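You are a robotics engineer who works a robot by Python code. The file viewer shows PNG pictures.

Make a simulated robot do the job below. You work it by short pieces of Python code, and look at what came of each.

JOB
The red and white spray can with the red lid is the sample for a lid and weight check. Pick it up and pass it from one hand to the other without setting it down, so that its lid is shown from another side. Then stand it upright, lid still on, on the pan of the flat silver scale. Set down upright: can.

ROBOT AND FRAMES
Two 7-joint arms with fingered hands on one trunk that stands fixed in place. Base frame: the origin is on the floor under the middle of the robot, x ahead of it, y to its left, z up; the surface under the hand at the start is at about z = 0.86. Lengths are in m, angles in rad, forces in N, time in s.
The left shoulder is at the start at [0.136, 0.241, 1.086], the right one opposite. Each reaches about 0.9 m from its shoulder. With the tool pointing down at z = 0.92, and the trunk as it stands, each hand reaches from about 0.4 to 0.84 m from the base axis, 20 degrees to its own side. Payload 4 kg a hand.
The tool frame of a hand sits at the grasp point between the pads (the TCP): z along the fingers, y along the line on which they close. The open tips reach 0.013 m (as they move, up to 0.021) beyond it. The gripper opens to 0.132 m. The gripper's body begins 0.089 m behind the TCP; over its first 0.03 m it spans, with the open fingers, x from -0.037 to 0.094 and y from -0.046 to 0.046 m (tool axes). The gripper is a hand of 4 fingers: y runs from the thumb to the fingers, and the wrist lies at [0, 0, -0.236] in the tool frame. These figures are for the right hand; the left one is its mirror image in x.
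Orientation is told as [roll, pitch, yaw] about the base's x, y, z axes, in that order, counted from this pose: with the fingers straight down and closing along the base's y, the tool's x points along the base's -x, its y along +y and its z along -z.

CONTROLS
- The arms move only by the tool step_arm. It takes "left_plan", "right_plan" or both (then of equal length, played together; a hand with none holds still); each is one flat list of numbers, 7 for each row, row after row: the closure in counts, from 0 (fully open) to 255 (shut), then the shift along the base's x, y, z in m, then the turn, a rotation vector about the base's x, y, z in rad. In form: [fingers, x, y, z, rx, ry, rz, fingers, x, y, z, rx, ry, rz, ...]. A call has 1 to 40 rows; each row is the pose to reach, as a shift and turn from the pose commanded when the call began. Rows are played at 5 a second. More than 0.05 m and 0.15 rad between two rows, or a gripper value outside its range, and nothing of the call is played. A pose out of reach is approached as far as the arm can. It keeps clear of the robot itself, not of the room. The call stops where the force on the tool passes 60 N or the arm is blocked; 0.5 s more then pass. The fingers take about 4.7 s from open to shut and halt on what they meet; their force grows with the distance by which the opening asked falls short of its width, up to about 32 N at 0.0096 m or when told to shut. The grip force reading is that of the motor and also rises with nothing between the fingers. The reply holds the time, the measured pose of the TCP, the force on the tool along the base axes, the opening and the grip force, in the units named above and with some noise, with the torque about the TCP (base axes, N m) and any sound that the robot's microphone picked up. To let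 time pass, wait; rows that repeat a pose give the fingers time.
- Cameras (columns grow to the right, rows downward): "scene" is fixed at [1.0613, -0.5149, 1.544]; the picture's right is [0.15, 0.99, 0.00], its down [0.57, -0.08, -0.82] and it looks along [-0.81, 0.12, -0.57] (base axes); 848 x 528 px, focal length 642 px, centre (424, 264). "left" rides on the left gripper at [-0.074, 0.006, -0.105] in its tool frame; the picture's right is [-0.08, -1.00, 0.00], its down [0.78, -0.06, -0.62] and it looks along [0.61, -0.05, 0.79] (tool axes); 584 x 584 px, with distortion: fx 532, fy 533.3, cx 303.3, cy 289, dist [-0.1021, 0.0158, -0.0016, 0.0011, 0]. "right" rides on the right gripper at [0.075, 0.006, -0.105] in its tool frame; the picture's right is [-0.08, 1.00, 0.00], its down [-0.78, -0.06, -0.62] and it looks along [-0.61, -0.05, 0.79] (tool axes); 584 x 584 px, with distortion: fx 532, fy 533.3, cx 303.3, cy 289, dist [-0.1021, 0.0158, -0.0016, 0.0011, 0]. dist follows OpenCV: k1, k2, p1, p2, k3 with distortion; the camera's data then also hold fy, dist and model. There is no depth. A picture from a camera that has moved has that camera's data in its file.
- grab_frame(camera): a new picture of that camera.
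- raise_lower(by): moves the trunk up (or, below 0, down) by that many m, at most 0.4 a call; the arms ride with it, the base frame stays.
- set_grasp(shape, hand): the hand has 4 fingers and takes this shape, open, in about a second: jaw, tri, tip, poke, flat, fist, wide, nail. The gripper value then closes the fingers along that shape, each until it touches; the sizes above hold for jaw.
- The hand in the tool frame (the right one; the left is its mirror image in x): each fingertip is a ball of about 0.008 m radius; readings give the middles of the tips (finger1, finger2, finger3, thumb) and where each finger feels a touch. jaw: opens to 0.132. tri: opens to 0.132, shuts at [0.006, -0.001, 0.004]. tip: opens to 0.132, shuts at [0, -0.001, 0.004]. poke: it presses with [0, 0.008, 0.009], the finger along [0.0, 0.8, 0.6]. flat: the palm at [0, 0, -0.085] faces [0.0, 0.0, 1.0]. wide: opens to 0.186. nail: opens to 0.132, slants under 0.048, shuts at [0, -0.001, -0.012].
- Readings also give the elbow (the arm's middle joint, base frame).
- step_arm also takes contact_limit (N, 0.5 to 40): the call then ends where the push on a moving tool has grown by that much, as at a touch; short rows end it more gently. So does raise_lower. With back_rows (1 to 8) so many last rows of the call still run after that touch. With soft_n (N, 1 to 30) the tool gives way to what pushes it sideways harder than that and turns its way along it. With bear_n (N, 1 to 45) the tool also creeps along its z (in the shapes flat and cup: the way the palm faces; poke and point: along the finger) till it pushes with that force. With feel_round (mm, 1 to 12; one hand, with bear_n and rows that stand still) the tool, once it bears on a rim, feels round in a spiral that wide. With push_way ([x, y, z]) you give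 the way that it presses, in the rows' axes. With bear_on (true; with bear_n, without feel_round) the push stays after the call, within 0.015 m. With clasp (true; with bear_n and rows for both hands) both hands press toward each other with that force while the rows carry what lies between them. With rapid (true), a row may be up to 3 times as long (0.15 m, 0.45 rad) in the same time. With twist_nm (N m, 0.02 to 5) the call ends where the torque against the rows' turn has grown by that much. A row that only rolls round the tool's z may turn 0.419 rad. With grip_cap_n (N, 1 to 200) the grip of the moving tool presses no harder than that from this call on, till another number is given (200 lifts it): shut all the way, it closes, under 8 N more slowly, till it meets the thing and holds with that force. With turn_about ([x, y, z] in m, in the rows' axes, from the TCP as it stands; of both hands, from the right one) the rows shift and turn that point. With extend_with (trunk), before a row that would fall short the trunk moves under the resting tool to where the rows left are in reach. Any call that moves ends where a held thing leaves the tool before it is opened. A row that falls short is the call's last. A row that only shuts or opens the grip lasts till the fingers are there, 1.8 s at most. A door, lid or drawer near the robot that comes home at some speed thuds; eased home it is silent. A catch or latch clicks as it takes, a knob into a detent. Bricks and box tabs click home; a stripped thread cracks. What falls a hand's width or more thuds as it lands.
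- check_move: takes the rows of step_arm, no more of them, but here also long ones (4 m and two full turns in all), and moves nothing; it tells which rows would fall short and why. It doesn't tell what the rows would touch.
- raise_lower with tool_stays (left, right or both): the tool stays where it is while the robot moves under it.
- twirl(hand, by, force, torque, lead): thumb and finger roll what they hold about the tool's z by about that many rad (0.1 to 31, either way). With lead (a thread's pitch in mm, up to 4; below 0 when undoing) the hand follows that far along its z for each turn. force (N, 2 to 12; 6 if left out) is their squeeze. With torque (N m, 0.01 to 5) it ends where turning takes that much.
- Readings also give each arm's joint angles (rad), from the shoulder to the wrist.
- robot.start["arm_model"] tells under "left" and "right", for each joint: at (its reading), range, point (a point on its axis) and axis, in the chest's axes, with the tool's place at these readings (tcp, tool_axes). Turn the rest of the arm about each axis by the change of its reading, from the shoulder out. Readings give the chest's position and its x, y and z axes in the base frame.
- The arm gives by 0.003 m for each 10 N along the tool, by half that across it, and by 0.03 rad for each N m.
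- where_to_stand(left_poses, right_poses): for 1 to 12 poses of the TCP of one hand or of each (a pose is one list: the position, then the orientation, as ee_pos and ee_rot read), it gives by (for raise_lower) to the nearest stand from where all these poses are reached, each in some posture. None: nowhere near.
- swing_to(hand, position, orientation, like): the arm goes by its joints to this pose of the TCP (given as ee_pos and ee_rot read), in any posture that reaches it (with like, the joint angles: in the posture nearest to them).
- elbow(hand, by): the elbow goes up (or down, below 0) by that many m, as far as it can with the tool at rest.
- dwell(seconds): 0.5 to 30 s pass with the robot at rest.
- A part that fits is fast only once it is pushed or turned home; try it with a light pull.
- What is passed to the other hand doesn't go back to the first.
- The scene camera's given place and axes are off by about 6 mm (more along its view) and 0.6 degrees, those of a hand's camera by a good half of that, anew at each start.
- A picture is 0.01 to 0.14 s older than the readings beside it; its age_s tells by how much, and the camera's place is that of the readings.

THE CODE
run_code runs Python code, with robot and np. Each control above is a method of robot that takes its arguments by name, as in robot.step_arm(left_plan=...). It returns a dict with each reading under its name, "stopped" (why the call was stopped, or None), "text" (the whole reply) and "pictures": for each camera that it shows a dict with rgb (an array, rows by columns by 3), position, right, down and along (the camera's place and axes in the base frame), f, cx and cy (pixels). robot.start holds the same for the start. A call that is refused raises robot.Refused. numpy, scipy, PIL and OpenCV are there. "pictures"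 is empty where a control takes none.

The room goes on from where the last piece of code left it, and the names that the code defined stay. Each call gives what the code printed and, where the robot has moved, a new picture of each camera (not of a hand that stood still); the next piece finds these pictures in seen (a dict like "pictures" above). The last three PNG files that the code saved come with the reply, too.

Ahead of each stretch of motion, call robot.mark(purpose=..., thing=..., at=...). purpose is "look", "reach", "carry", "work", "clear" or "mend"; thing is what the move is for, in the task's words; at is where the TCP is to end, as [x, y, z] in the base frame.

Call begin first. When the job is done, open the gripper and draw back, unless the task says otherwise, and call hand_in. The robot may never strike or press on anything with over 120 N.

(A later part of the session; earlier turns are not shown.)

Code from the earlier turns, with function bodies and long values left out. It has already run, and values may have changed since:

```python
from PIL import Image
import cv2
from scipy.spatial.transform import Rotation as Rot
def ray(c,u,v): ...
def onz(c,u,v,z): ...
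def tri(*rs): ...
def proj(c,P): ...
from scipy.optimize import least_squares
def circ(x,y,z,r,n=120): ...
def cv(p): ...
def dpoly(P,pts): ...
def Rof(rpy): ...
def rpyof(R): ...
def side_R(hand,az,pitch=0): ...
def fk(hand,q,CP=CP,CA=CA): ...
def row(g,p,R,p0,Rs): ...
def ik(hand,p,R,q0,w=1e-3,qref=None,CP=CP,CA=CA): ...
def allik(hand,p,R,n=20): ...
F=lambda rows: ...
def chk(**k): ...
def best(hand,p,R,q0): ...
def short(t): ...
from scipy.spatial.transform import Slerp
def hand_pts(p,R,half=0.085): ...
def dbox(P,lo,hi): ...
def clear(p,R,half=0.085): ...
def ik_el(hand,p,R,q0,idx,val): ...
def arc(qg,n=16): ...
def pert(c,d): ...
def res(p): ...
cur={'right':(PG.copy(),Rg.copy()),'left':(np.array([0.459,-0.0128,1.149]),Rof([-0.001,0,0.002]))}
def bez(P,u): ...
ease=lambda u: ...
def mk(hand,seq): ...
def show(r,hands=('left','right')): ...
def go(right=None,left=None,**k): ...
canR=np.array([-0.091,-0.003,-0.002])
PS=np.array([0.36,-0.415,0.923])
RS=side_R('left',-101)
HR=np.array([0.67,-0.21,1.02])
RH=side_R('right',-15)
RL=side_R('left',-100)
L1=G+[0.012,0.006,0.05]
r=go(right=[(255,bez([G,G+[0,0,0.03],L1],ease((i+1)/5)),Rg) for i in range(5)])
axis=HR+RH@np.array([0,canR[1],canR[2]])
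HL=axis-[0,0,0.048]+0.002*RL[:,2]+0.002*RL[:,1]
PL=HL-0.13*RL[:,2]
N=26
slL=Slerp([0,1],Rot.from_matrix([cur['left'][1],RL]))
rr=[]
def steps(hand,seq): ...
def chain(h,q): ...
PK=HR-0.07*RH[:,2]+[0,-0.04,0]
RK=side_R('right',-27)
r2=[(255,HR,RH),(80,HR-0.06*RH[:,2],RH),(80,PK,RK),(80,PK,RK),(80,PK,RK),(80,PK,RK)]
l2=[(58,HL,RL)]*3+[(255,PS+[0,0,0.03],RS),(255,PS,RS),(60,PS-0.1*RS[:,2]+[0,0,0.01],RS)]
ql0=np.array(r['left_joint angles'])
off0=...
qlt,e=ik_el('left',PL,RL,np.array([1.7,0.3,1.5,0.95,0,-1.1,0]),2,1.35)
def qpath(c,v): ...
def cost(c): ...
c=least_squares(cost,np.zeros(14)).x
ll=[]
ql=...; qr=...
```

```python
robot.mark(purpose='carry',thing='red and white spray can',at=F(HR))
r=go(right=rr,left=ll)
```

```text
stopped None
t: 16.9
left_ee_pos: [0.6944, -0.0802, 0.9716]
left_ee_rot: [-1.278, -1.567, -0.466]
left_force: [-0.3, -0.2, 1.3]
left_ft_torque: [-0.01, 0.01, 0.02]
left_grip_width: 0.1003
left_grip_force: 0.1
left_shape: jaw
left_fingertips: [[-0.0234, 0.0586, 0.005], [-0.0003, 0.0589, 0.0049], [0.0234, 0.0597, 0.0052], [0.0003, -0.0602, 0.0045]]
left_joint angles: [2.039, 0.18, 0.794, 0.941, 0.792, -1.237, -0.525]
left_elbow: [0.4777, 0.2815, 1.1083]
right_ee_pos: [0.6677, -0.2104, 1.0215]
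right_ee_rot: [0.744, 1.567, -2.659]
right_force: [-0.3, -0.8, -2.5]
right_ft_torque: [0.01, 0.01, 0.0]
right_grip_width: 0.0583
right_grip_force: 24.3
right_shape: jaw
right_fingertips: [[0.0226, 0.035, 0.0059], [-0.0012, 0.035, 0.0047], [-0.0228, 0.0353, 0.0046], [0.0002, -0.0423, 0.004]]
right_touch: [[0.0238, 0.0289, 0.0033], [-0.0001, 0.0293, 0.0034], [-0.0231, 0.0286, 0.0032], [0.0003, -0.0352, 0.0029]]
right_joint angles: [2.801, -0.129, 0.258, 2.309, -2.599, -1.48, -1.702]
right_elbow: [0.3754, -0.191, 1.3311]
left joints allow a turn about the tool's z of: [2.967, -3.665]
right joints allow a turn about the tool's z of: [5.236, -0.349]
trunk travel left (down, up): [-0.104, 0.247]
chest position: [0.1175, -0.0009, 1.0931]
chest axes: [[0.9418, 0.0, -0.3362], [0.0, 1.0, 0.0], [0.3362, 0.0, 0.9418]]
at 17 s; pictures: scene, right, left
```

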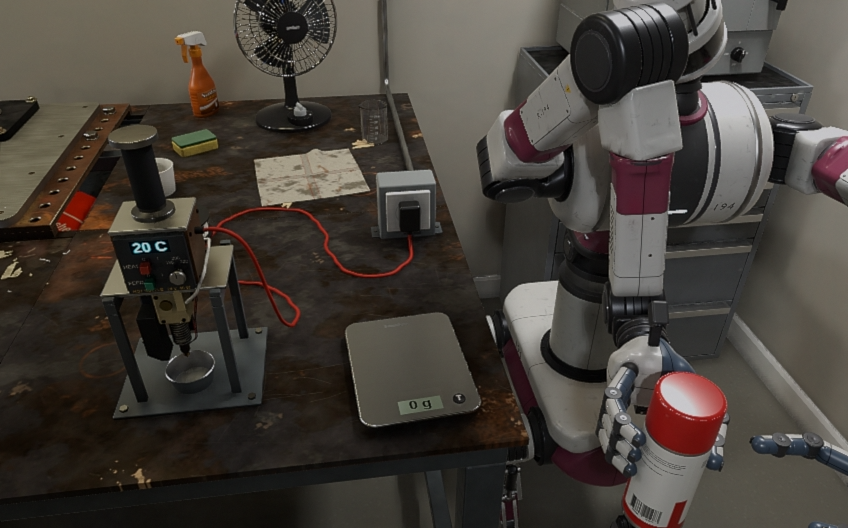

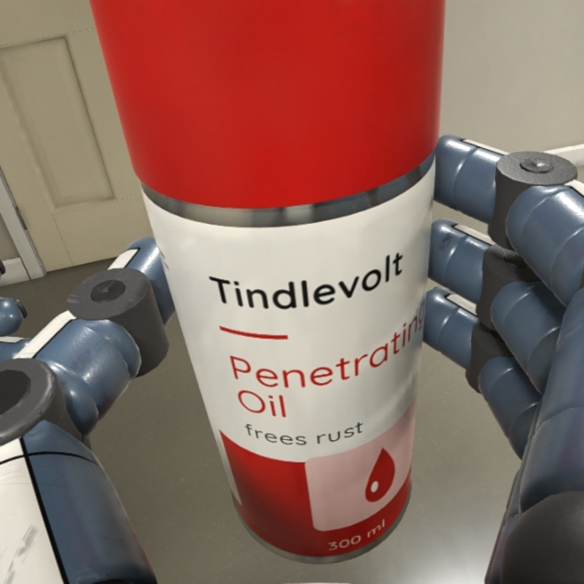

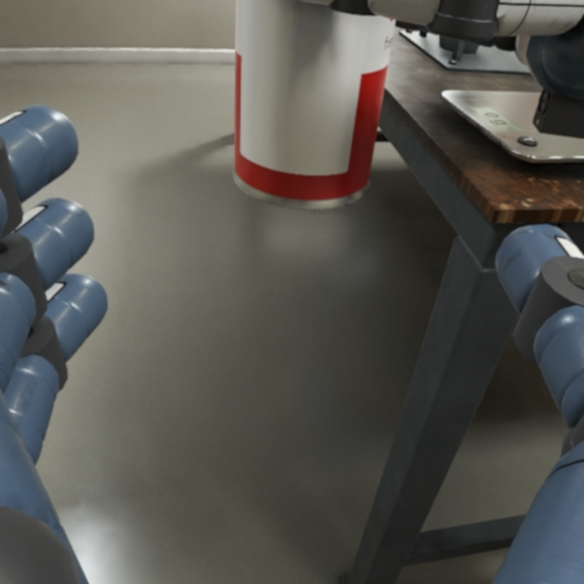

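```python
pr=np.array(r['right_ee_pos']);Rr=Rof(r['right_ee_rot']);bottom=pr+Rr@canR;print(bottom)
CL=seen['left'];I=cv2.resize(CL['rgb'],None,fx=2,fy=2,interpolation=cv2.INTER_CUBIC)
for h in (0,0.044,0.07):
    P=proj(CL,circ(*bottom[:2],bottom[2]+h,0.032));cv2.polylines(I,[(P*2+.5).astype(np.int32)],True,(0,255,0),1)
Image.fromarray(I[:600]).save('a.png')
HL=bottom+[0,0,0.043]+0.002*RL[:,2]+0.002*RL[:,1];print(HL)
la=[(58,PL+(HL-PL)*ease((i+1)/9),RL) for i in range(9)]
print(chk(left_plan=mk('left',la)))
l2=[(58,HL,RL)]*3+l2[3:]
print(chk(right_plan=mk('right',r2),left_plan=mk('left',l2)))
```

```text
[ 0.6662 -0.2071  0.9305]
[ 0.6679 -0.2095  0.9735]
every row is in reach
every row is in reach
at 17 s; pictures: scene, a.png
```

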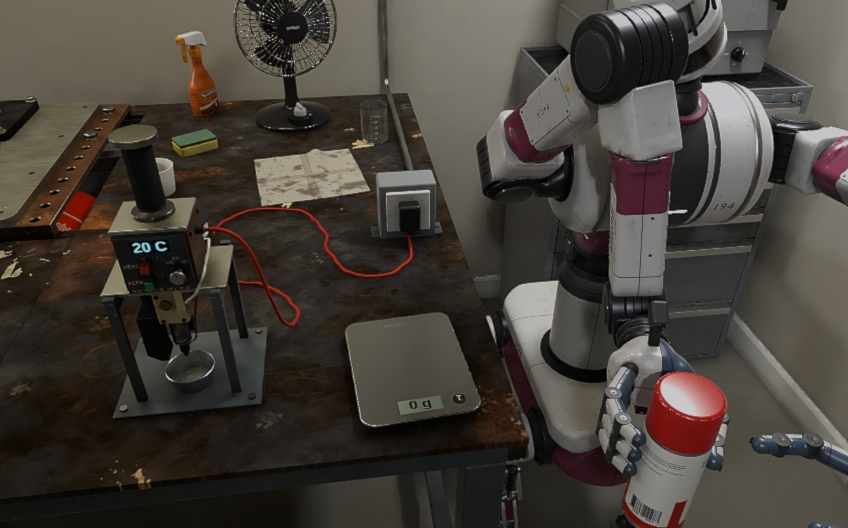

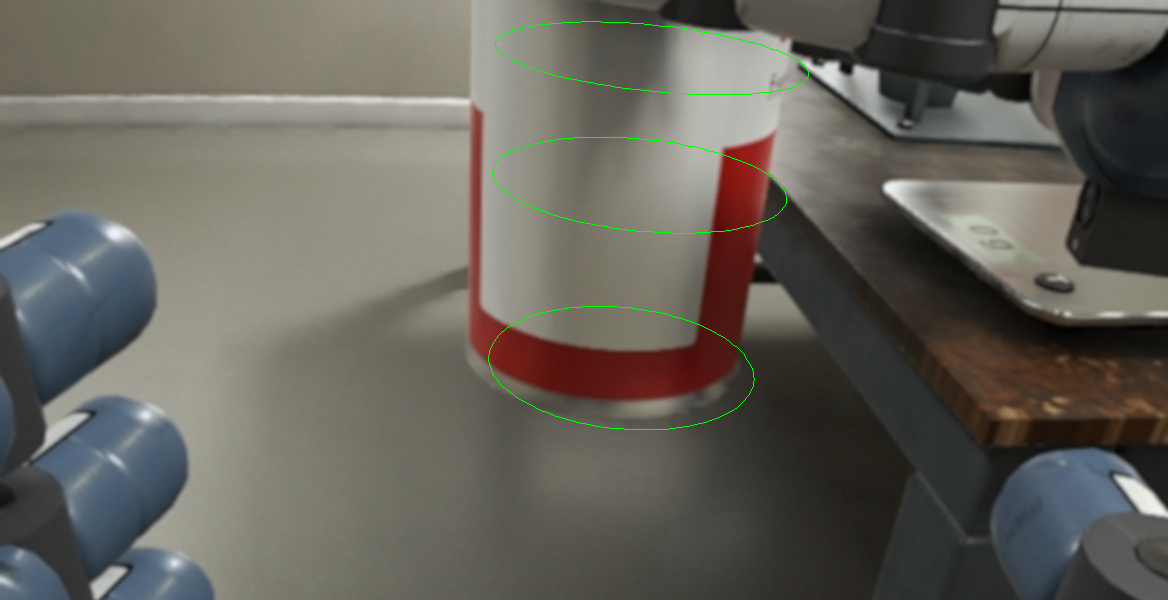

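```python
robot.mark(purpose='reach',thing='red and white spray can',at=F(HL))
r=go(left=la);print(r['right_ee_pos'],r['right_force'])
```

```text
stopped None
t: 19.0
left_ee_pos: [0.6693, -0.2116, 0.9717]
left_ee_rot: [-1.305, -1.567, -0.436]
left_force: [0.1, -0.1, 0.5]
left_ft_torque: [-0.01, -0.01, -0.01]
left_grip_width: 0.1003
left_grip_force: 0.0
left_shape: jaw
left_fingertips: [[-0.0234, 0.0586, 0.005], [-0.0003, 0.0589, 0.0049], [0.0234, 0.0597, 0.0052], [0.0003, -0.0602, 0.0045]]
left_joint angles: [1.998, -0.049, 0.871, 0.862, 0.84, -1.058, -0.518]
left_elbow: [0.479, 0.2005, 1.0968]
left joints allow a turn about the tool's z of: [2.967, -3.491]
trunk travel left (down, up): [-0.104, 0.247]
chest position: [0.1175, -0.001, 1.0931]
chest axes: [[0.9418, 0.0, -0.3362], [0.0, 1.0, 0.0001], [0.3362, -0.0001, 0.9418]]
[0.6677, -0.2106, 1.0215] [0.3, -0.5, -3.4]
at 19 s; pictures: scene, left
```

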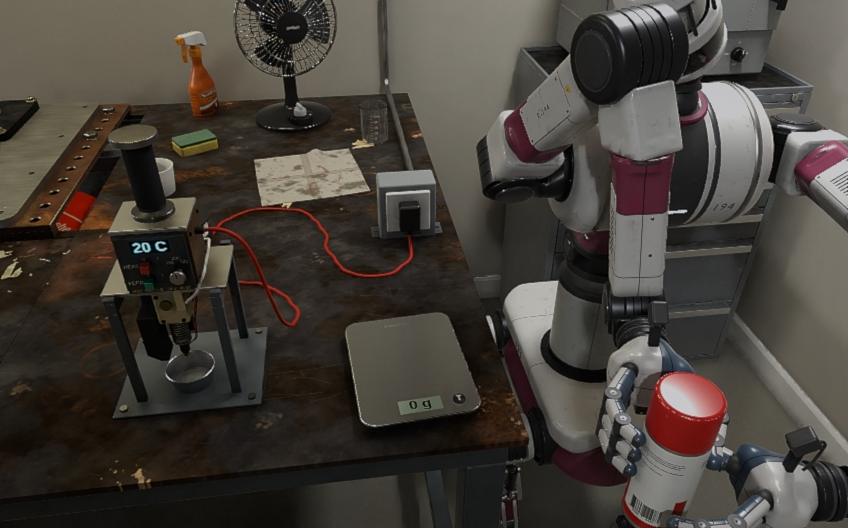

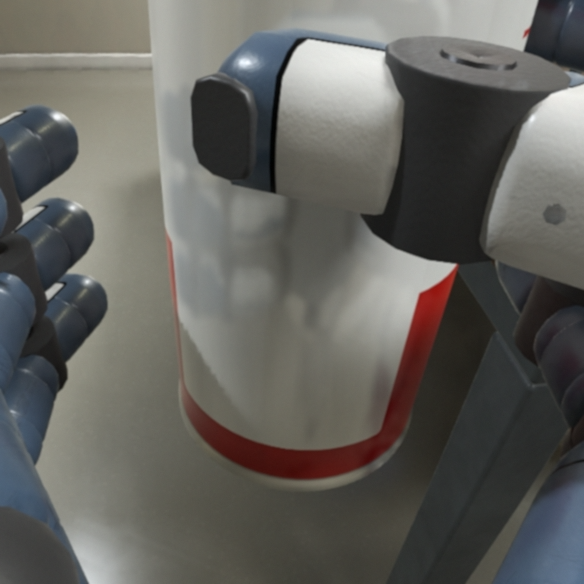

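```python
r=robot.step_arm(left_plan=[255,0,0,0,0,0,0]*3,grip_cap_n=26);show(r)
```

```text
stopped None
t: 21.8
left_ee_pos: [0.6693, -0.2115, 0.9716]
left_ee_rot: [-1.279, -1.567, -0.465]
left_force: [0.1, -0.4, -0.1]
left_mean force: [0.21, -0.34, 0.15]
left_ft_torque: [0.0, 0.0, -0.01]
left_grip_width: 0.0571
left_grip_force: 26.0
left_shape: jaw
left_fingertips: [[-0.0229, 0.0339, 0.0046], [-0.0007, 0.0341, 0.005], [0.0226, 0.0339, 0.0057], [0.0003, -0.0407, 0.0042]]
left_touch: [[-0.0228, 0.0287, 0.004], [0.0003, 0.0291, 0.0034], [0.0231, 0.029, 0.0041], [0.0009, -0.0359, 0.0028]]
left_joint angles: [1.998, -0.047, 0.871, 0.866, 0.841, -1.056, -0.52]
left_elbow: [0.48, 0.202, 1.0939]
right_ee_pos: [0.6677, -0.2105, 1.0214]
right_ee_rot: [0.35, 1.567, -3.054]
right_force: [-0.5, 0.5, -3.1]
right_mean force: [-0.29, 0.05, -2.88]
right_ft_torque: [0.05, 0.02, 0.0]
right_grip_width: 0.0583
right_grip_force: 23.8
right_shape: jaw
right_fingertips: [[0.0226, 0.035, 0.0059], [-0.0012, 0.035, 0.0047], [-0.0228, 0.0353, 0.0046], [0.0002, -0.0423, 0.004]]
right_touch: [[0.0232, 0.0289, 0.004], [0.0007, 0.0283, 0.0034], [-0.0227, 0.0283, 0.0035], [-0.0006, -0.0351, 0.0028]]
right_joint angles: [2.803, -0.129, 0.258, 2.309, -2.597, -1.478, -1.7]
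right_elbow: [0.3754, -0.191, 1.3311]
left joints allow a turn about the tool's z of: [2.967, -3.491]
trunk travel left (down, up): [-0.104, 0.247]
chest position: [0.1175, -0.001, 1.0931]
chest axes: [[0.9418, 0.0, -0.3362], [0.0, 1.0, 0.0001], [0.3362, -0.0001, 0.9418]]
at 22 s; pictures: scene, right, left
```

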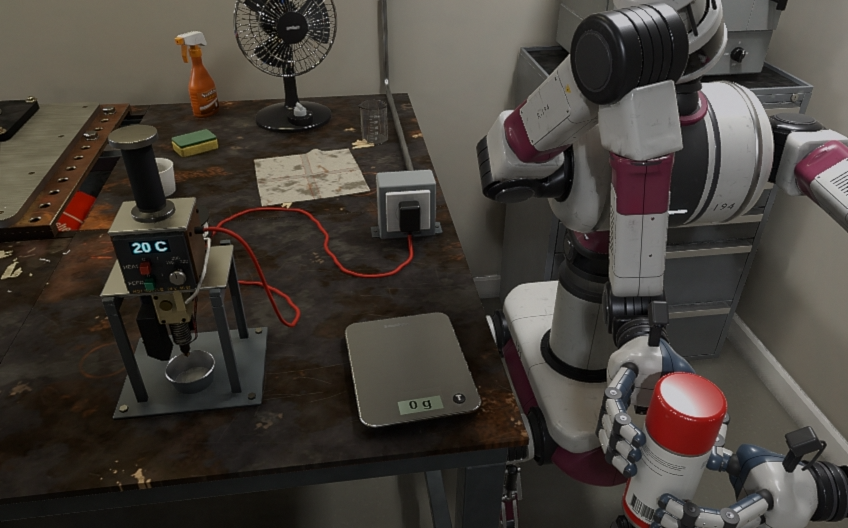

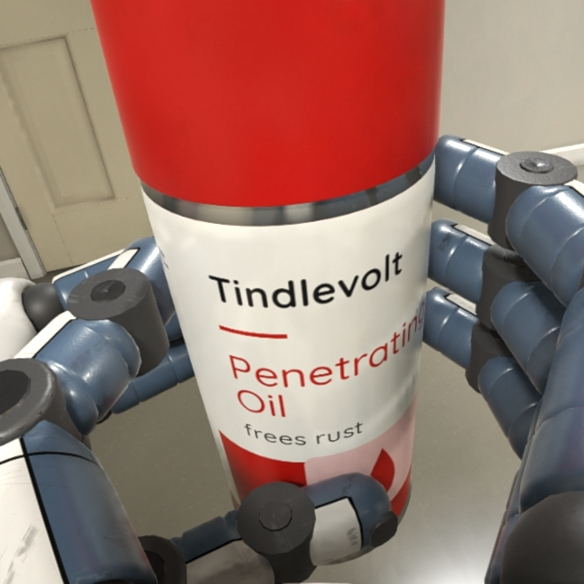

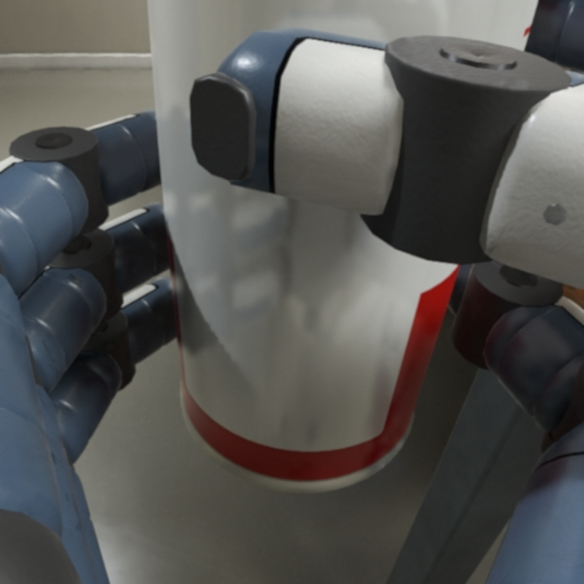

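```python
robot.mark(purpose='clear',thing='red and white spray can',at=F(PK))
r=robot.step_arm(right_plan=[85,0,0,0,0,0,0]);show(r)
```

```text
stopped None
t: 23.2
left_ee_pos: [0.6711, -0.2117, 0.9716]
left_ee_rot: [-1.385, -1.567, -0.357]
left_force: [-0.2, -0.2, 0.5]
left_mean force: [0.12, -0.19, 0.13]
left_ft_torque: [0.0, 0.01, 0.02]
left_grip_width: 0.0571
left_grip_force: 25.8
left_shape: jaw
left_fingertips: [[-0.0229, 0.0339, 0.0046], [-0.0007, 0.0341, 0.005], [0.0226, 0.0339, 0.0057], [0.0003, -0.0407, 0.0042]]
left_touch: [[-0.0235, 0.0285, 0.0044], [-0.0002, 0.0289, 0.0033], [0.0228, 0.0295, 0.0044], [0.0, -0.0352, 0.0029]]
left_joint angles: [1.997, -0.047, 0.871, 0.864, 0.841, -1.058, -0.52]
left_elbow: [0.4777, 0.2035, 1.0967]
right_ee_pos: [0.6679, -0.2106, 1.0213]
right_ee_rot: [0.691, 1.57, -2.713]
right_force: [-0.4, 0.1, 0.0]
right_mean force: [-0.31, 0.24, -0.9]
right_ft_torque: [-0.01, -0.01, 0.0]
right_grip_width: 0.0862
right_grip_force: 0.0
right_shape: jaw
right_fingertips: [[0.0233, 0.0518, 0.0047], [0.0, 0.0515, 0.005], [-0.023, 0.0521, 0.0063], [-0.0003, -0.054, 0.0043]]
right_joint angles: [2.801, -0.131, 0.257, 2.309, -2.599, -1.48, -1.7]
right_elbow: [0.3754, -0.191, 1.3311]
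right joints allow a turn about the tool's z of: [5.236, -0.349]
trunk travel left (down, up): [-0.104, 0.247]
chest position: [0.1175, -0.001, 1.0931]
chest axes: [[0.9418, 0.0, -0.3362], [0.0, 1.0, 0.0001], [0.3362, -0.0001, 0.9418]]
at 23 s; pictures: scene, right, left
```

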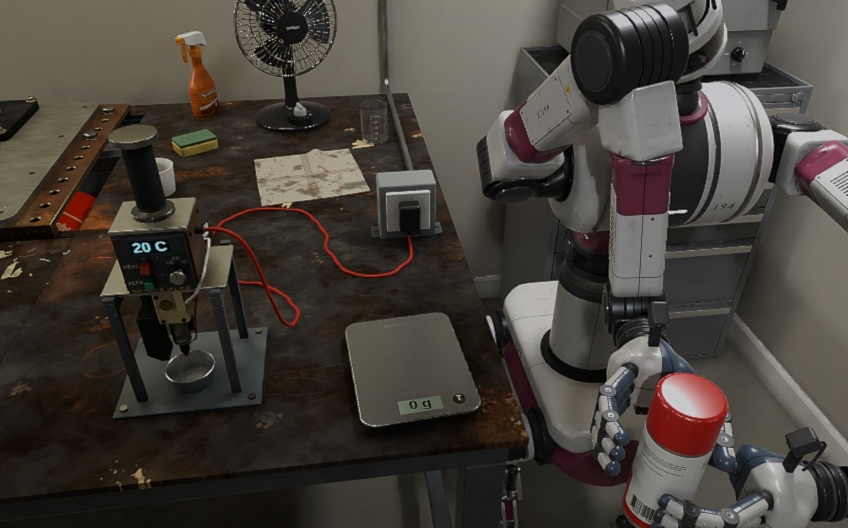

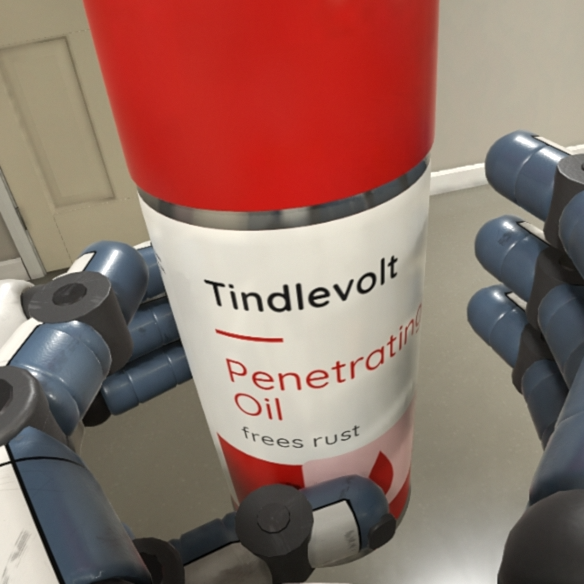

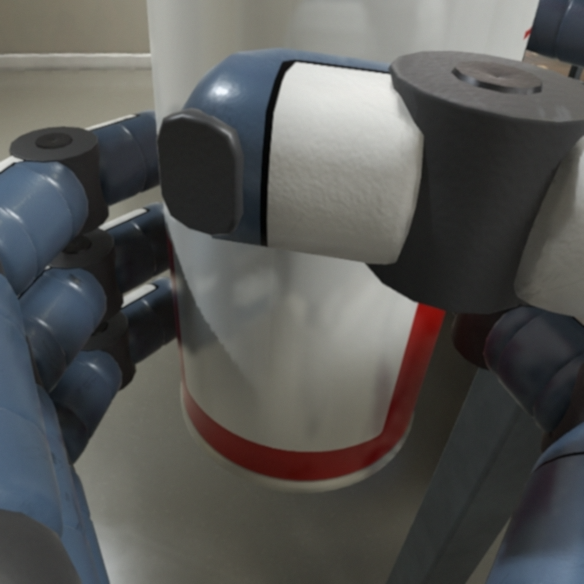

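```python
cur['left']=(np.array(r['left_ee_pos']),RL);cur['right']=(np.array(r['right_ee_pos']),RH)
HR=cur['right'][0];HL=cur['left'][0]
PK=HR-0.07*RH[:,2]+[0,-0.04,0];PK[2]=1.22
n=13;rb=[]
for i in range(n):
    u=ease((i+1)/n)
    rb.append((85 if u<0.5 else max(0,85-170*(u-0.5)),bez([HR,HR-0.085*RH[:,2],HR-0.085*RH[:,2]+[0,-0.01,0.05],PK],u),side_R('right',-15-12*ease((u-0.35)/0.65))))
print(steps('right',rb))
for g,p,R in rb: print(round(g),RH.T@(p-HR))
t1=chk(right_plan=mk('right',rb));print(t1)
t2=chk(right_plan=mk('right',rb+[rb[-1]]*3),left_plan=mk('left',[(255,HL,RL)]*n+l2[3:]));print(t2)
if 'every row' in t1 and 'every row' in t2:
    robot.mark(purpose='clear',thing='red and white spray can',at=F(PK))
    r=go(right=rb);print(r['left_force'],r['left_touch'])
```

```text
(np.float64(0.03195445981941471), 0.05186876168347845)
85 [ 0.      0.     -0.0042]
85 [ 0.0006  0.0001 -0.0152]
85 [ 0.0029  0.0006 -0.0298]
85 [ 0.0082  0.0016 -0.045 ]
85 [ 0.0181  0.0035 -0.058 ]
85 [ 0.0336  0.0065 -0.0672]
75 [ 0.0551  0.0107 -0.0722]
56 [ 0.082   0.0159 -0.0732]
38 [ 0.1125  0.0219 -0.0712]
23 [ 0.1437  0.0279 -0.0676]
11 [ 0.1715  0.0333 -0.0637]
3 [ 0.1913  0.0372 -0.0608]
0 [ 0.1987  0.0386 -0.0596]
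right hand would fall short: row 7 (row 7: joint 1, 4 at its end (1 is at the shoulder); short by 0.013 m and 0.017 rad; another posture of the arm reaches the last pose; with extend_with the robot looks for a place from which the rows are in reach)
right hand would fall short: row 7 (row 7: joint 1, 4 at its end (1 is at the shoulder); short by 0.013 m and 0.017 rad; another posture of the arm reaches the last pose; with extend_with the robot looks for a place from which the rows are in reach)
at 23 s; pictures: scene
```

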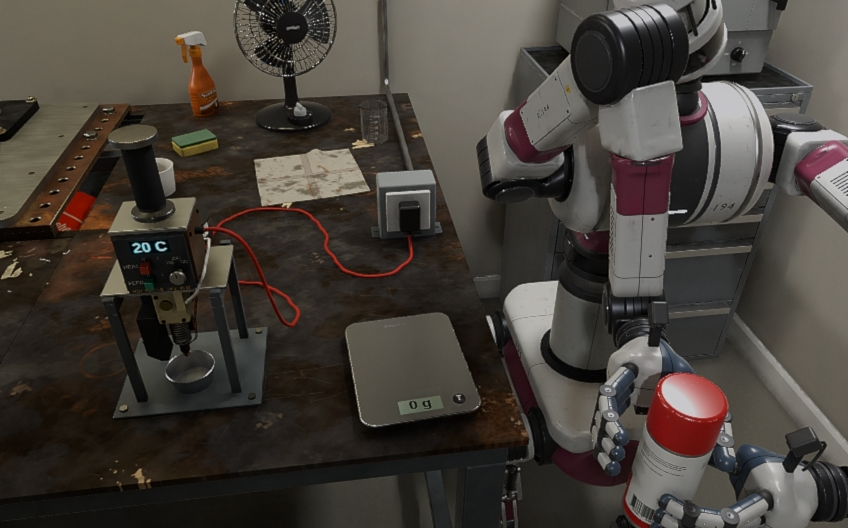

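```python
ok=False
for back,side_,daz in ((0.062,0.03,14),(0.055,0.03,14),(0.055,0.02,20)):
    PK=HR-0.045*RH[:,2]+side_*RH[:,1];PK[2]=1.22
    rb=[]
    for i in range(n):
        u=ease((i+1)/n)
        rb.append((85 if u<0.6 else max(0,85-212.5*(u-0.6)),bez([HR,HR-back*RH[:,2],HR-back*RH[:,2]+[0,0,0.04],PK],u),side_R('right',-15-daz*ease((u-0.35)/0.65))))
    t1=chk(right_plan=mk('right',rb));print(t1)
    t2=chk(right_plan=mk('right',rb+[rb[-1]]*3),left_plan=mk('left',[(255,HL,RL)]*n+l2[3:]));print(t2)
    if 'every row' in t1 and 'every row' in t2: ok=True;break
camL=HL+RL@np.array([-0.074,0.006,-0.105]);ax=HL+RL@np.array([0,-0.003,-0.004])
for g,p,R in rb:
    w=0.132*(1-g/255)/2+0.009
    th=[p+R@np.array(v) for v in ([0,-w,0.004],[0,-w-0.012,-0.02])];fg=p+R@np.array([0,w,0.005])
    print(round(g),RH.T@(p-HR),'thumb-cam',round(min(np.linalg.norm(t-camL) for t in th),3),'tips-can',round(np.hypot(*(th[0]-ax)[:2])-0.041,3),round(np.hypot(*(fg-ax)[:2])-0.041,3))
```

```text
every row is in reach
every row is in reach
85 [ 0.      0.     -0.0031] thumb-cam 0.052 tips-can 0.009 0.016
85 [ 0.0005  0.     -0.0111] thumb-cam 0.056 tips-can 0.009 0.016
85 [ 0.0024  0.0001 -0.0219] thumb-cam 0.059 tips-can 0.012 0.018
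85 [ 0.007   0.0003 -0.033 ] thumb-cam 0.062 tips-can 0.016 0.022
85 [ 0.0159  0.0011 -0.0427] thumb-cam 0.066 tips-can 0.021 0.028
85 [ 0.0303  0.0026 -0.0498] thumb-cam 0.071 tips-can 0.024 0.034
85 [ 0.0509  0.0052 -0.0537] thumb-cam 0.079 tips-can 0.023 0.04
70 [ 0.0775  0.009  -0.0547] thumb-cam 0.09 tips-can 0.021 0.049
48 [ 0.1085  0.0139 -0.0534] thumb-cam 0.109 tips-can 0.017 0.059
29 [ 0.1407  0.0194 -0.0509] thumb-cam 0.135 tips-can 0.012 0.067
14 [ 0.1698  0.0246 -0.048 ] thumb-cam 0.159 tips-can 0.008 0.075
4 [ 0.1908  0.0285 -0.0458] thumb-cam 0.178 tips-can 0.005 0.079
0 [ 0.1987  0.03   -0.045 ] thumb-cam 0.185 tips-can 0.004 0.081
at 23 s; pictures: scene
```

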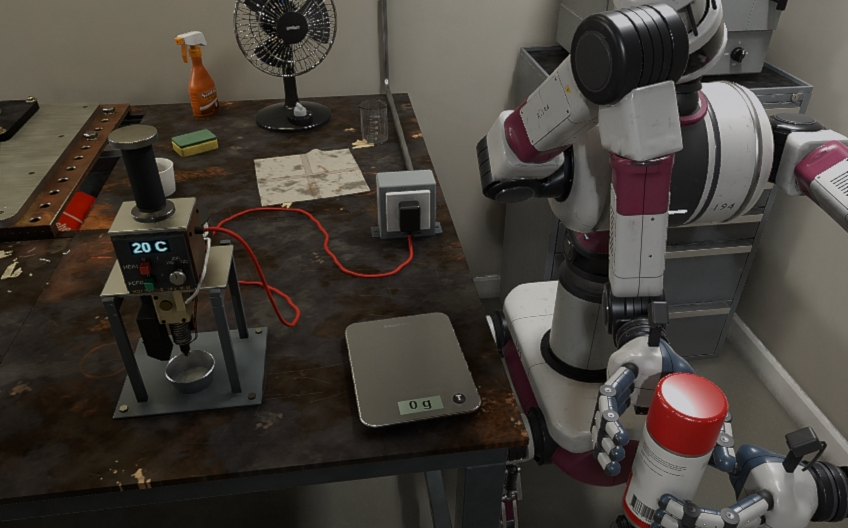

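```python
robot.mark(purpose='clear',thing='red and white spray can',at=F(PK))
r=go(right=rb);print(r['left_ee_pos'],r['left_force'],r['left_touch'])
```

```text
stopped None
t: 26.4
right_ee_pos: [0.6156, -0.2279, 1.2197]
right_ee_rot: [-0.639, 1.569, 2.001]
right_force: [-0.3, 0.1, 0.2]
right_ft_torque: [-0.01, 0.0, -0.02]
right_grip_width: 0.1312
right_grip_force: 0.1
right_shape: jaw
right_fingertips: [[0.0235, 0.0737, 0.0052], [0.0006, 0.0747, 0.0046], [-0.0226, 0.0743, 0.0052], [0.0006, -0.0761, 0.0031]]
right_joint angles: [2.96, 0.511, 0.946, 2.286, -2.293, -1.768, -2.656]
right_elbow: [0.3081, -0.3897, 1.3441]
right joints allow a turn about the tool's z of: [5.934, -0.349]
trunk travel left (down, up): [-0.104, 0.247]
chest position: [0.1174, -0.001, 1.0931]
chest axes: [[0.9418, 0.0, -0.3362], [0.0, 1.0, 0.0001], [0.3362, -0.0001, 0.9418]]
[0.6709, -0.2118, 0.9719] [0.7, 0.2, -0.7] [[-0.0233, 0.0286, 0.0042], [0.0001, 0.0296, 0.0025], [0.0229, 0.0287, 0.004], [0.0007, -0.0353, 0.0022]]
at 26 s; pictures: scene, right
```

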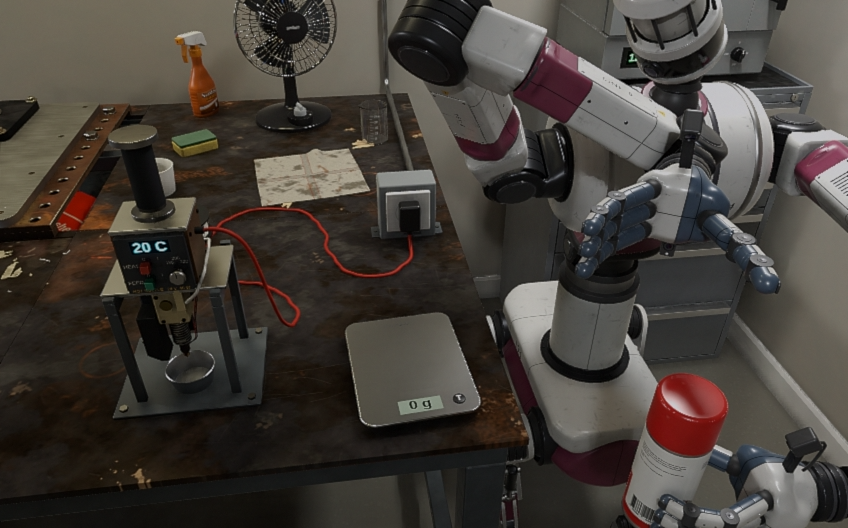

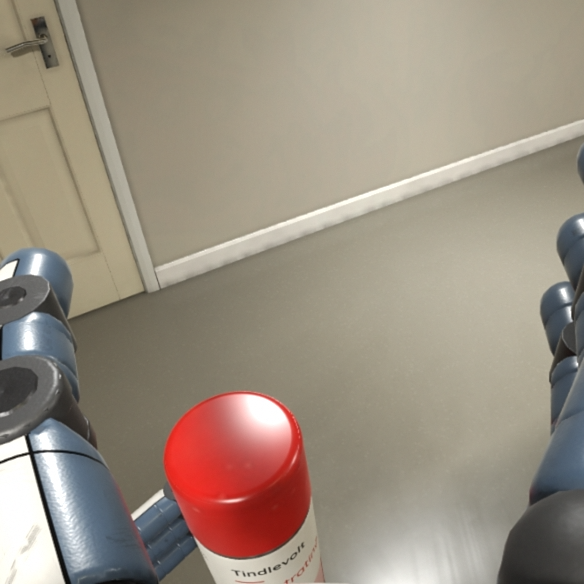

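```python
def carry(PS,az,n=17):
    hov=PS+[0,0,0.018]
    return [(255,bez([HL,[0.55,-0.32,0.975],[PS[0]+0.02,PS[1]+0.018,0.965],hov],ease((i+1)/n)),side_R('left',-100+(az+100)*ease((i+1)/n))) for i in range(n)]
for az in (-99,-102):
  for x in (0.355,0.37):
    for y in (-0.41,-0.416,-0.422,-0.428):
        P=np.array([x,y,0.921]);Rq=side_R('left',az)
        print(az,x,y,short(chk(left_plan=mk('left',carry(P,az)+[(255,P-[0,0,0.008],Rq),(60,P-0.1*Rq[:,2]+[0,0,0.015],Rq)]))))
```

```text
-99 0.355 -0.41 OK
-99 0.355 -0.416 OK
-99 0.355 -0.422 OK
-99 0.355 -0.428 row 15, 16, 17, 18  meet the robot's body 0.004 0.0 ALT
-99 0.37 -0.41 OK
-99 0.37 -0.416 OK
-99 0.37 -0.422 OK
-99 0.37 -0.428 row 16, 17, 18  meet the robot's body 0.004 0.0 ALT
-102 0.355 -0.41 OK
-102 0.355 -0.416 OK
-102 0.355 -0.422 OK
-102 0.355 -0.428 row 15, 16, 17, 18  meet the robot's body 0.01 0.0 ALT
-102 0.37 -0.41 OK
-102 0.37 -0.416 OK
-102 0.37 -0.422 OK
-102 0.37 -0.428 row 14, 15, 16, 17, 18  meet the robot's body 0.009 0.0 ALT
at 26 s; pictures: scene
```

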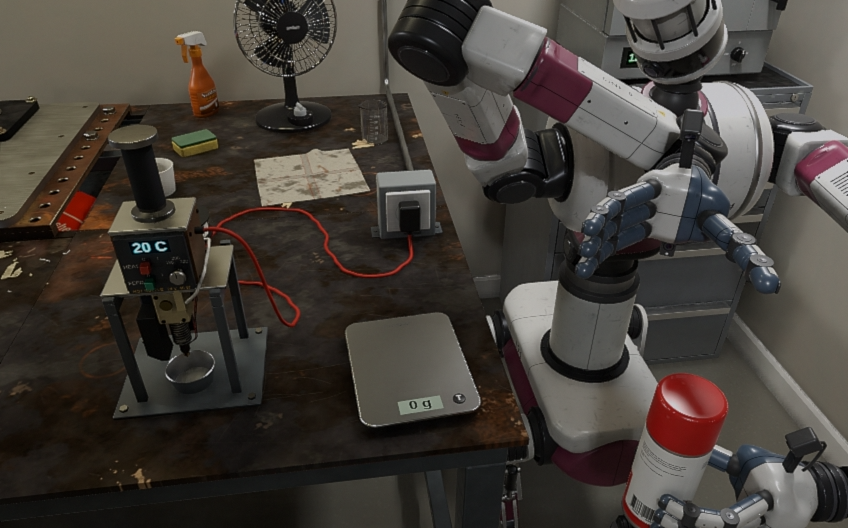

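```python
PS=np.array([0.357,-0.419,0.921]);RS=side_R('left',-100)
cs=carry(PS,-100);print(steps('left',cs));t1=chk(left_plan=mk('left',cs));print(t1)
if 'every row' in t1:
    robot.mark(purpose='carry',thing='red and white spray can',at=F(PS))
    r=go(left=cs)
```

```text
(np.float64(0.03965940417841915), 0.0)
every row is in reach
stopped None
t: 30.2
left_ee_pos: [0.3533, -0.4172, 0.9387]
left_ee_rot: [-1.407, -1.566, -0.336]
left_force: [-1.5, 0.6, 0.1]
left_ft_torque: [-0.03, -0.01, -0.01]
left_grip_width: 0.057
left_grip_force: 26.2
left_shape: jaw
left_fingertips: [[-0.0229, 0.0339, 0.0046], [-0.0007, 0.0341, 0.005], [0.0226, 0.0339, 0.0057], [0.0003, -0.0407, 0.0042]]
left_touch: [[-0.0226, 0.0294, 0.005], [-0.0004, 0.0291, 0.0037], [0.023, 0.0293, 0.0038], [0.0005, -0.0343, 0.0029]]
left_joint angles: [1.41, -0.23, 1.557, 1.532, 1.03, 0.08, -1.518]
left_elbow: [0.4251, 0.133, 0.9293]
left joints allow a turn about the tool's z of: [3.84, -0.698]
trunk travel left (down, up): [-0.104, 0.247]
chest position: [0.1172, -0.0011, 1.0934]
chest axes: [[0.9421, 0.0001, -0.3354], [0.0, 1.0, 0.0002], [0.3354, -0.0002, 0.9421]]
at 30 s; pictures: scene, right, left
```

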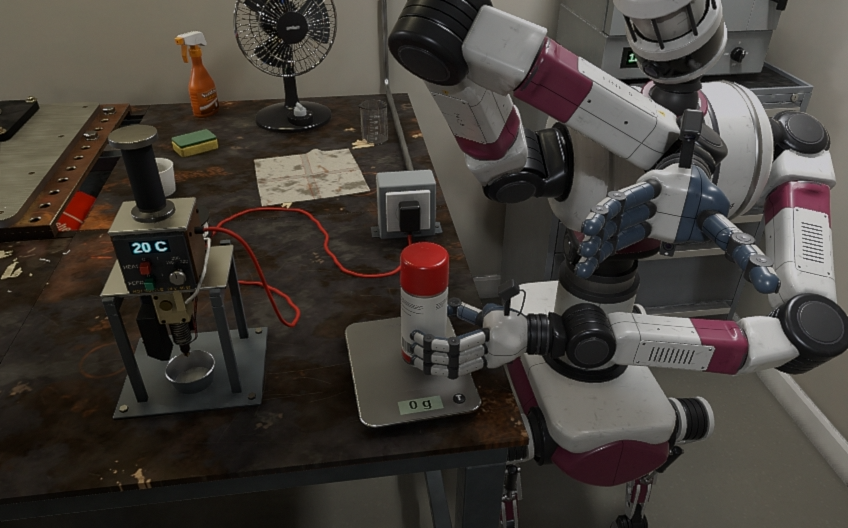

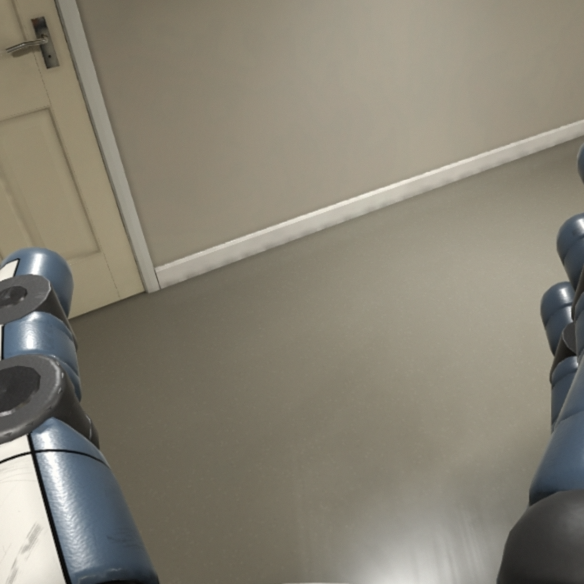

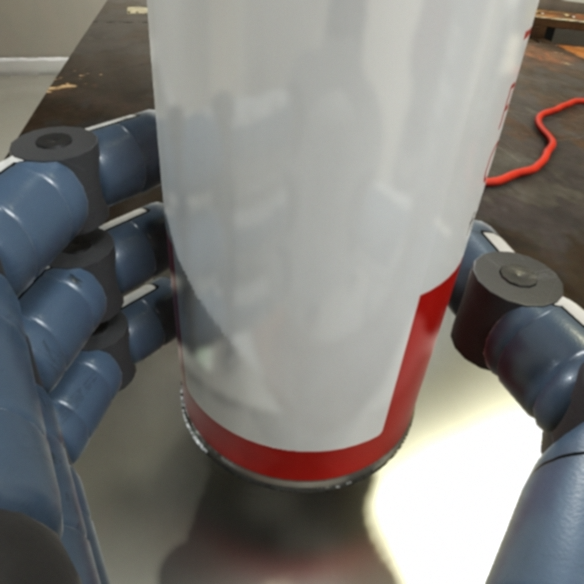

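```python
dz=[0.004,0.008,0.011,0.013]+list(np.arange(0.0145,0.0265,0.0015))
r=robot.step_arm(left_plan=F([v for d in dz for v in (255,0,0,-d,0,0,0)]),contact_limit=3);show(r,['left'])
```

```text
stopped stopped in row 11 (left hand): the force on the tool changed by as much as was asked; the commanded pose now lies on the row's line, as far along as the tool got
t: 33.0
left_ee_pos: [0.354, -0.4163, 0.9209]
left_ee_rot: [3.095, -1.571, 1.447]
left_force: [0.5, 0.5, 0.3]
left_ft_torque: [0.02, 0.01, 0.01]
left_grip_width: 0.057
left_grip_force: 26.1
left_shape: jaw
left_fingertips: [[-0.0229, 0.0339, 0.0046], [-0.0007, 0.0341, 0.005], [0.0226, 0.0339, 0.0057], [0.0003, -0.0407, 0.0042]]
left_touch: [[-0.0228, 0.0287, 0.0037], [-0.0006, 0.0286, 0.0034], [0.023, 0.0291, 0.0042], [0.0003, -0.0349, 0.0029]]
left_joint angles: [1.417, -0.23, 1.504, 1.501, 1.028, 0.017, -1.511]
left_elbow: [0.4251, 0.133, 0.9293]
left joints allow a turn about the tool's z of: [4.014, -1.92]
trunk travel left (down, up): [-0.104, 0.247]
chest position: [0.117, -0.0009, 1.0934]
chest axes: [[0.9421, 0.0, -0.3353], [0.0, 1.0, 0.0], [0.3353, 0.0, 0.9421]]
stopped in row 11 (left hand): the force on the tool changed by as much as was asked; the commanded pose now lies on the row's line, as far along as the tool got
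at 33 s; pictures: scene, left
```

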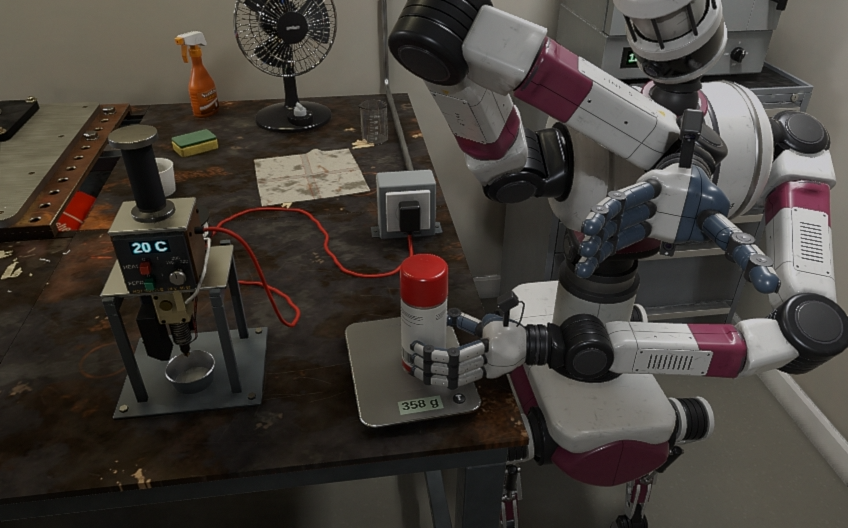

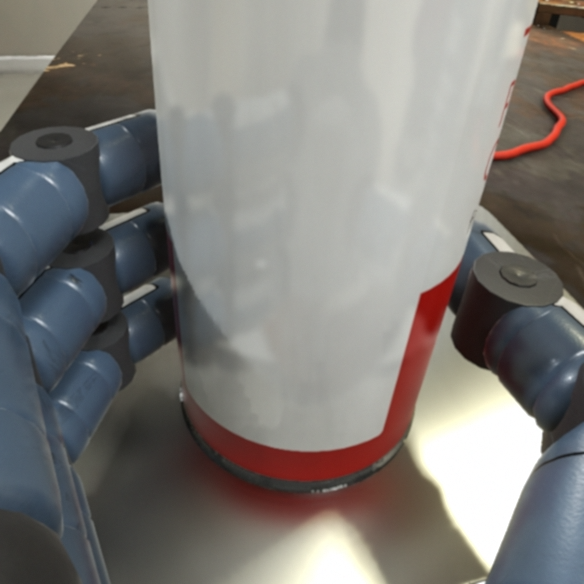

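```python
cur['left']=(np.array(r['left_ee_pos']),RS);P0=cur['left'][0]
PE=P0-0.14*RS[:,2]+[0.015,0,0.05]
robot.mark(purpose='clear',thing='red and white spray can',at=F(PE))
r=robot.step_arm(left_plan=[70,0,0,0,0,0,0]);show(r,['left'])
n=10
lb=[(70 if i<2 else max(0,70-14*(i-1)),bez([P0,P0-0.07*RS[:,2]+[0,0,0.02],PE],ease((i+1)/n)),RS) for i in range(n)]
print(chk(left_plan=mk('left',lb)))
```

```text
stopped None
t: 34.5
left_ee_pos: [0.3546, -0.4164, 0.9201]
left_ee_rot: [-2.075, -1.569, 0.333]
left_force: [-0.7, -0.4, 0.2]
left_mean force: [0.14, 0.14, 0.34]
left_ft_torque: [-0.02, -0.02, -0.03]
left_grip_width: 0.0947
left_grip_force: 0.1
left_shape: jaw
left_fingertips: [[-0.023, 0.0549, 0.0051], [-0.0001, 0.0566, 0.0046], [0.0231, 0.0563, 0.0049], [0.0005, -0.0573, 0.0043]]
left_joint angles: [1.417, -0.232, 1.503, 1.497, 1.028, 0.016, -1.51]
left_elbow: [0.4235, 0.1319, 0.9302]
left joints allow a turn about the tool's z of: [4.014, -1.92]
trunk travel left (down, up): [-0.104, 0.247]
chest position: [0.1171, -0.0009, 1.0934]
chest axes: [[0.9421, 0.0, -0.3353], [0.0, 1.0, 0.0], [0.3353, 0.0, 0.9421]]
every row is in reach
at 35 s; pictures: scene, right, left
```

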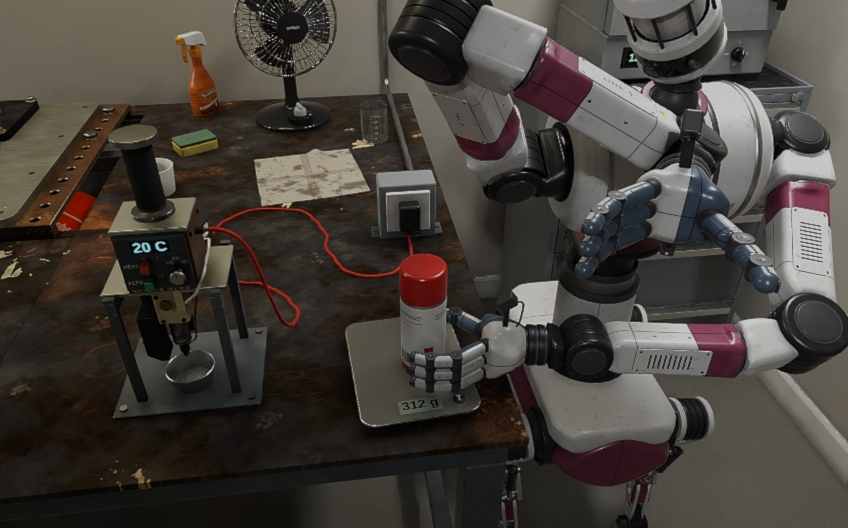

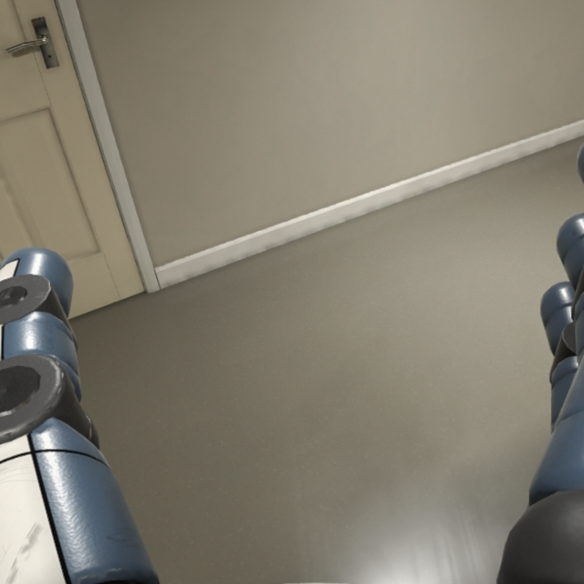

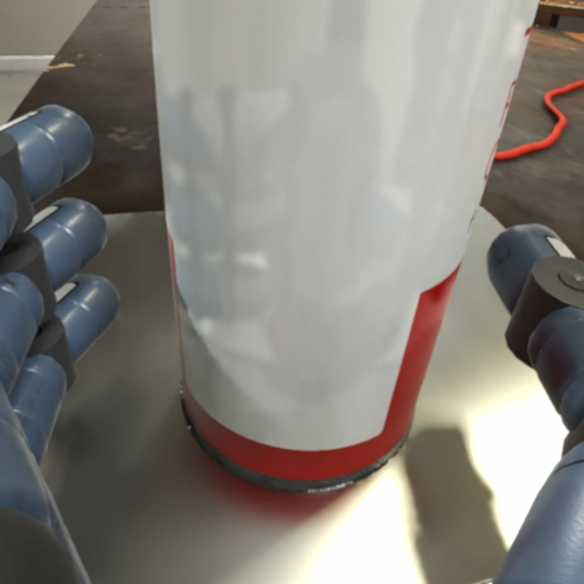

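```python
r=go(left=lb)
g=robot.grab_frame(camera='scene')
Image.fromarray(g['pictures']['scene']['rgb']).crop((320,230,540,450)).resize((990,990),Image.LANCZOS).save('a.png')
```

```text
stopped None
t: 37.0
left_ee_pos: [0.3952, -0.2793, 0.9695]
left_ee_rot: [-1.945, -1.569, 0.202]
left_force: [-0.3, 0.3, -0.1]
left_ft_torque: [0.03, -0.01, 0.03]
left_grip_width: 0.1323
left_grip_force: 0.1
left_shape: jaw
left_fingertips: [[-0.023, 0.0746, 0.0053], [0.0011, 0.0737, 0.0049], [0.0222, 0.0739, 0.0044], [0.0, -0.0761, 0.0039]]
left_joint angles: [1.593, 0.175, 1.522, 1.913, 1.063, 0.007, -1.391]
left_elbow: [0.4623, 0.2692, 0.9742]
left joints allow a turn about the tool's z of: [5.411, -6.109]
trunk travel left (down, up): [-0.104, 0.247]
chest position: [0.1171, -0.0009, 1.0934]
chest axes: [[0.9421, 0.0, -0.3353], [0.0, 1.0, 0.0], [0.3353, 0.0, 0.9421]]
at 37 s; pictures: scene, left, a.png
```

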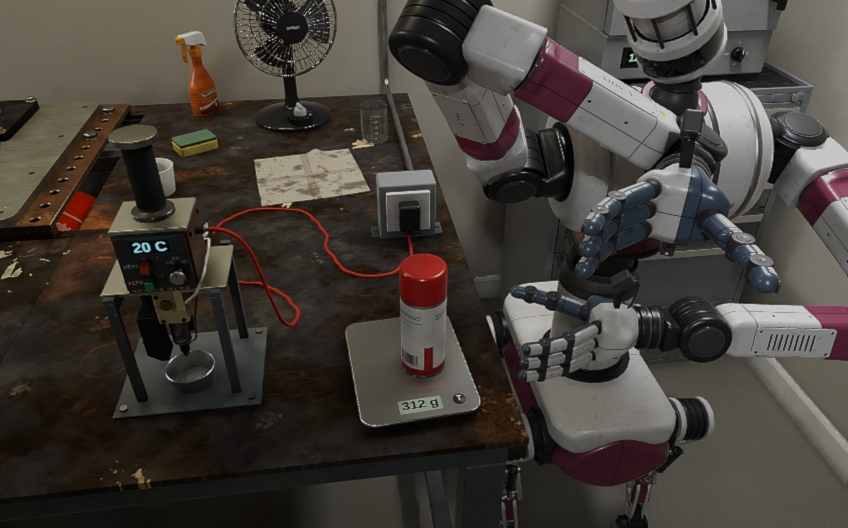

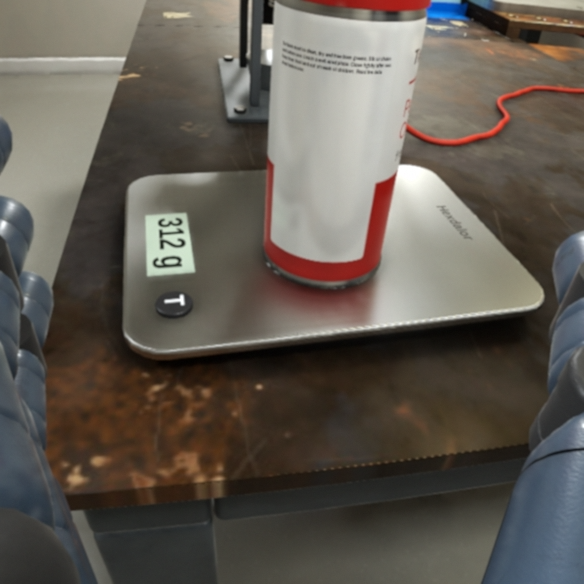

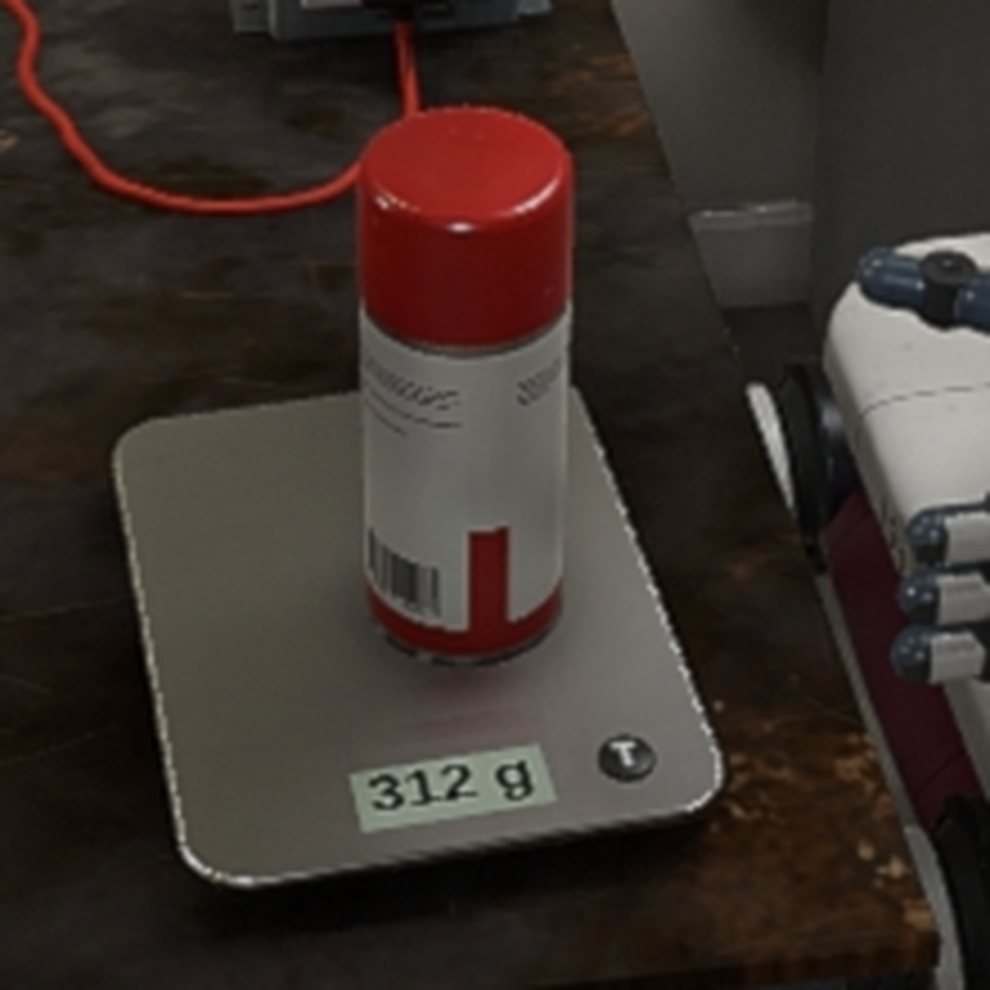

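Request:
hand_in()

```text
Handed in.
```

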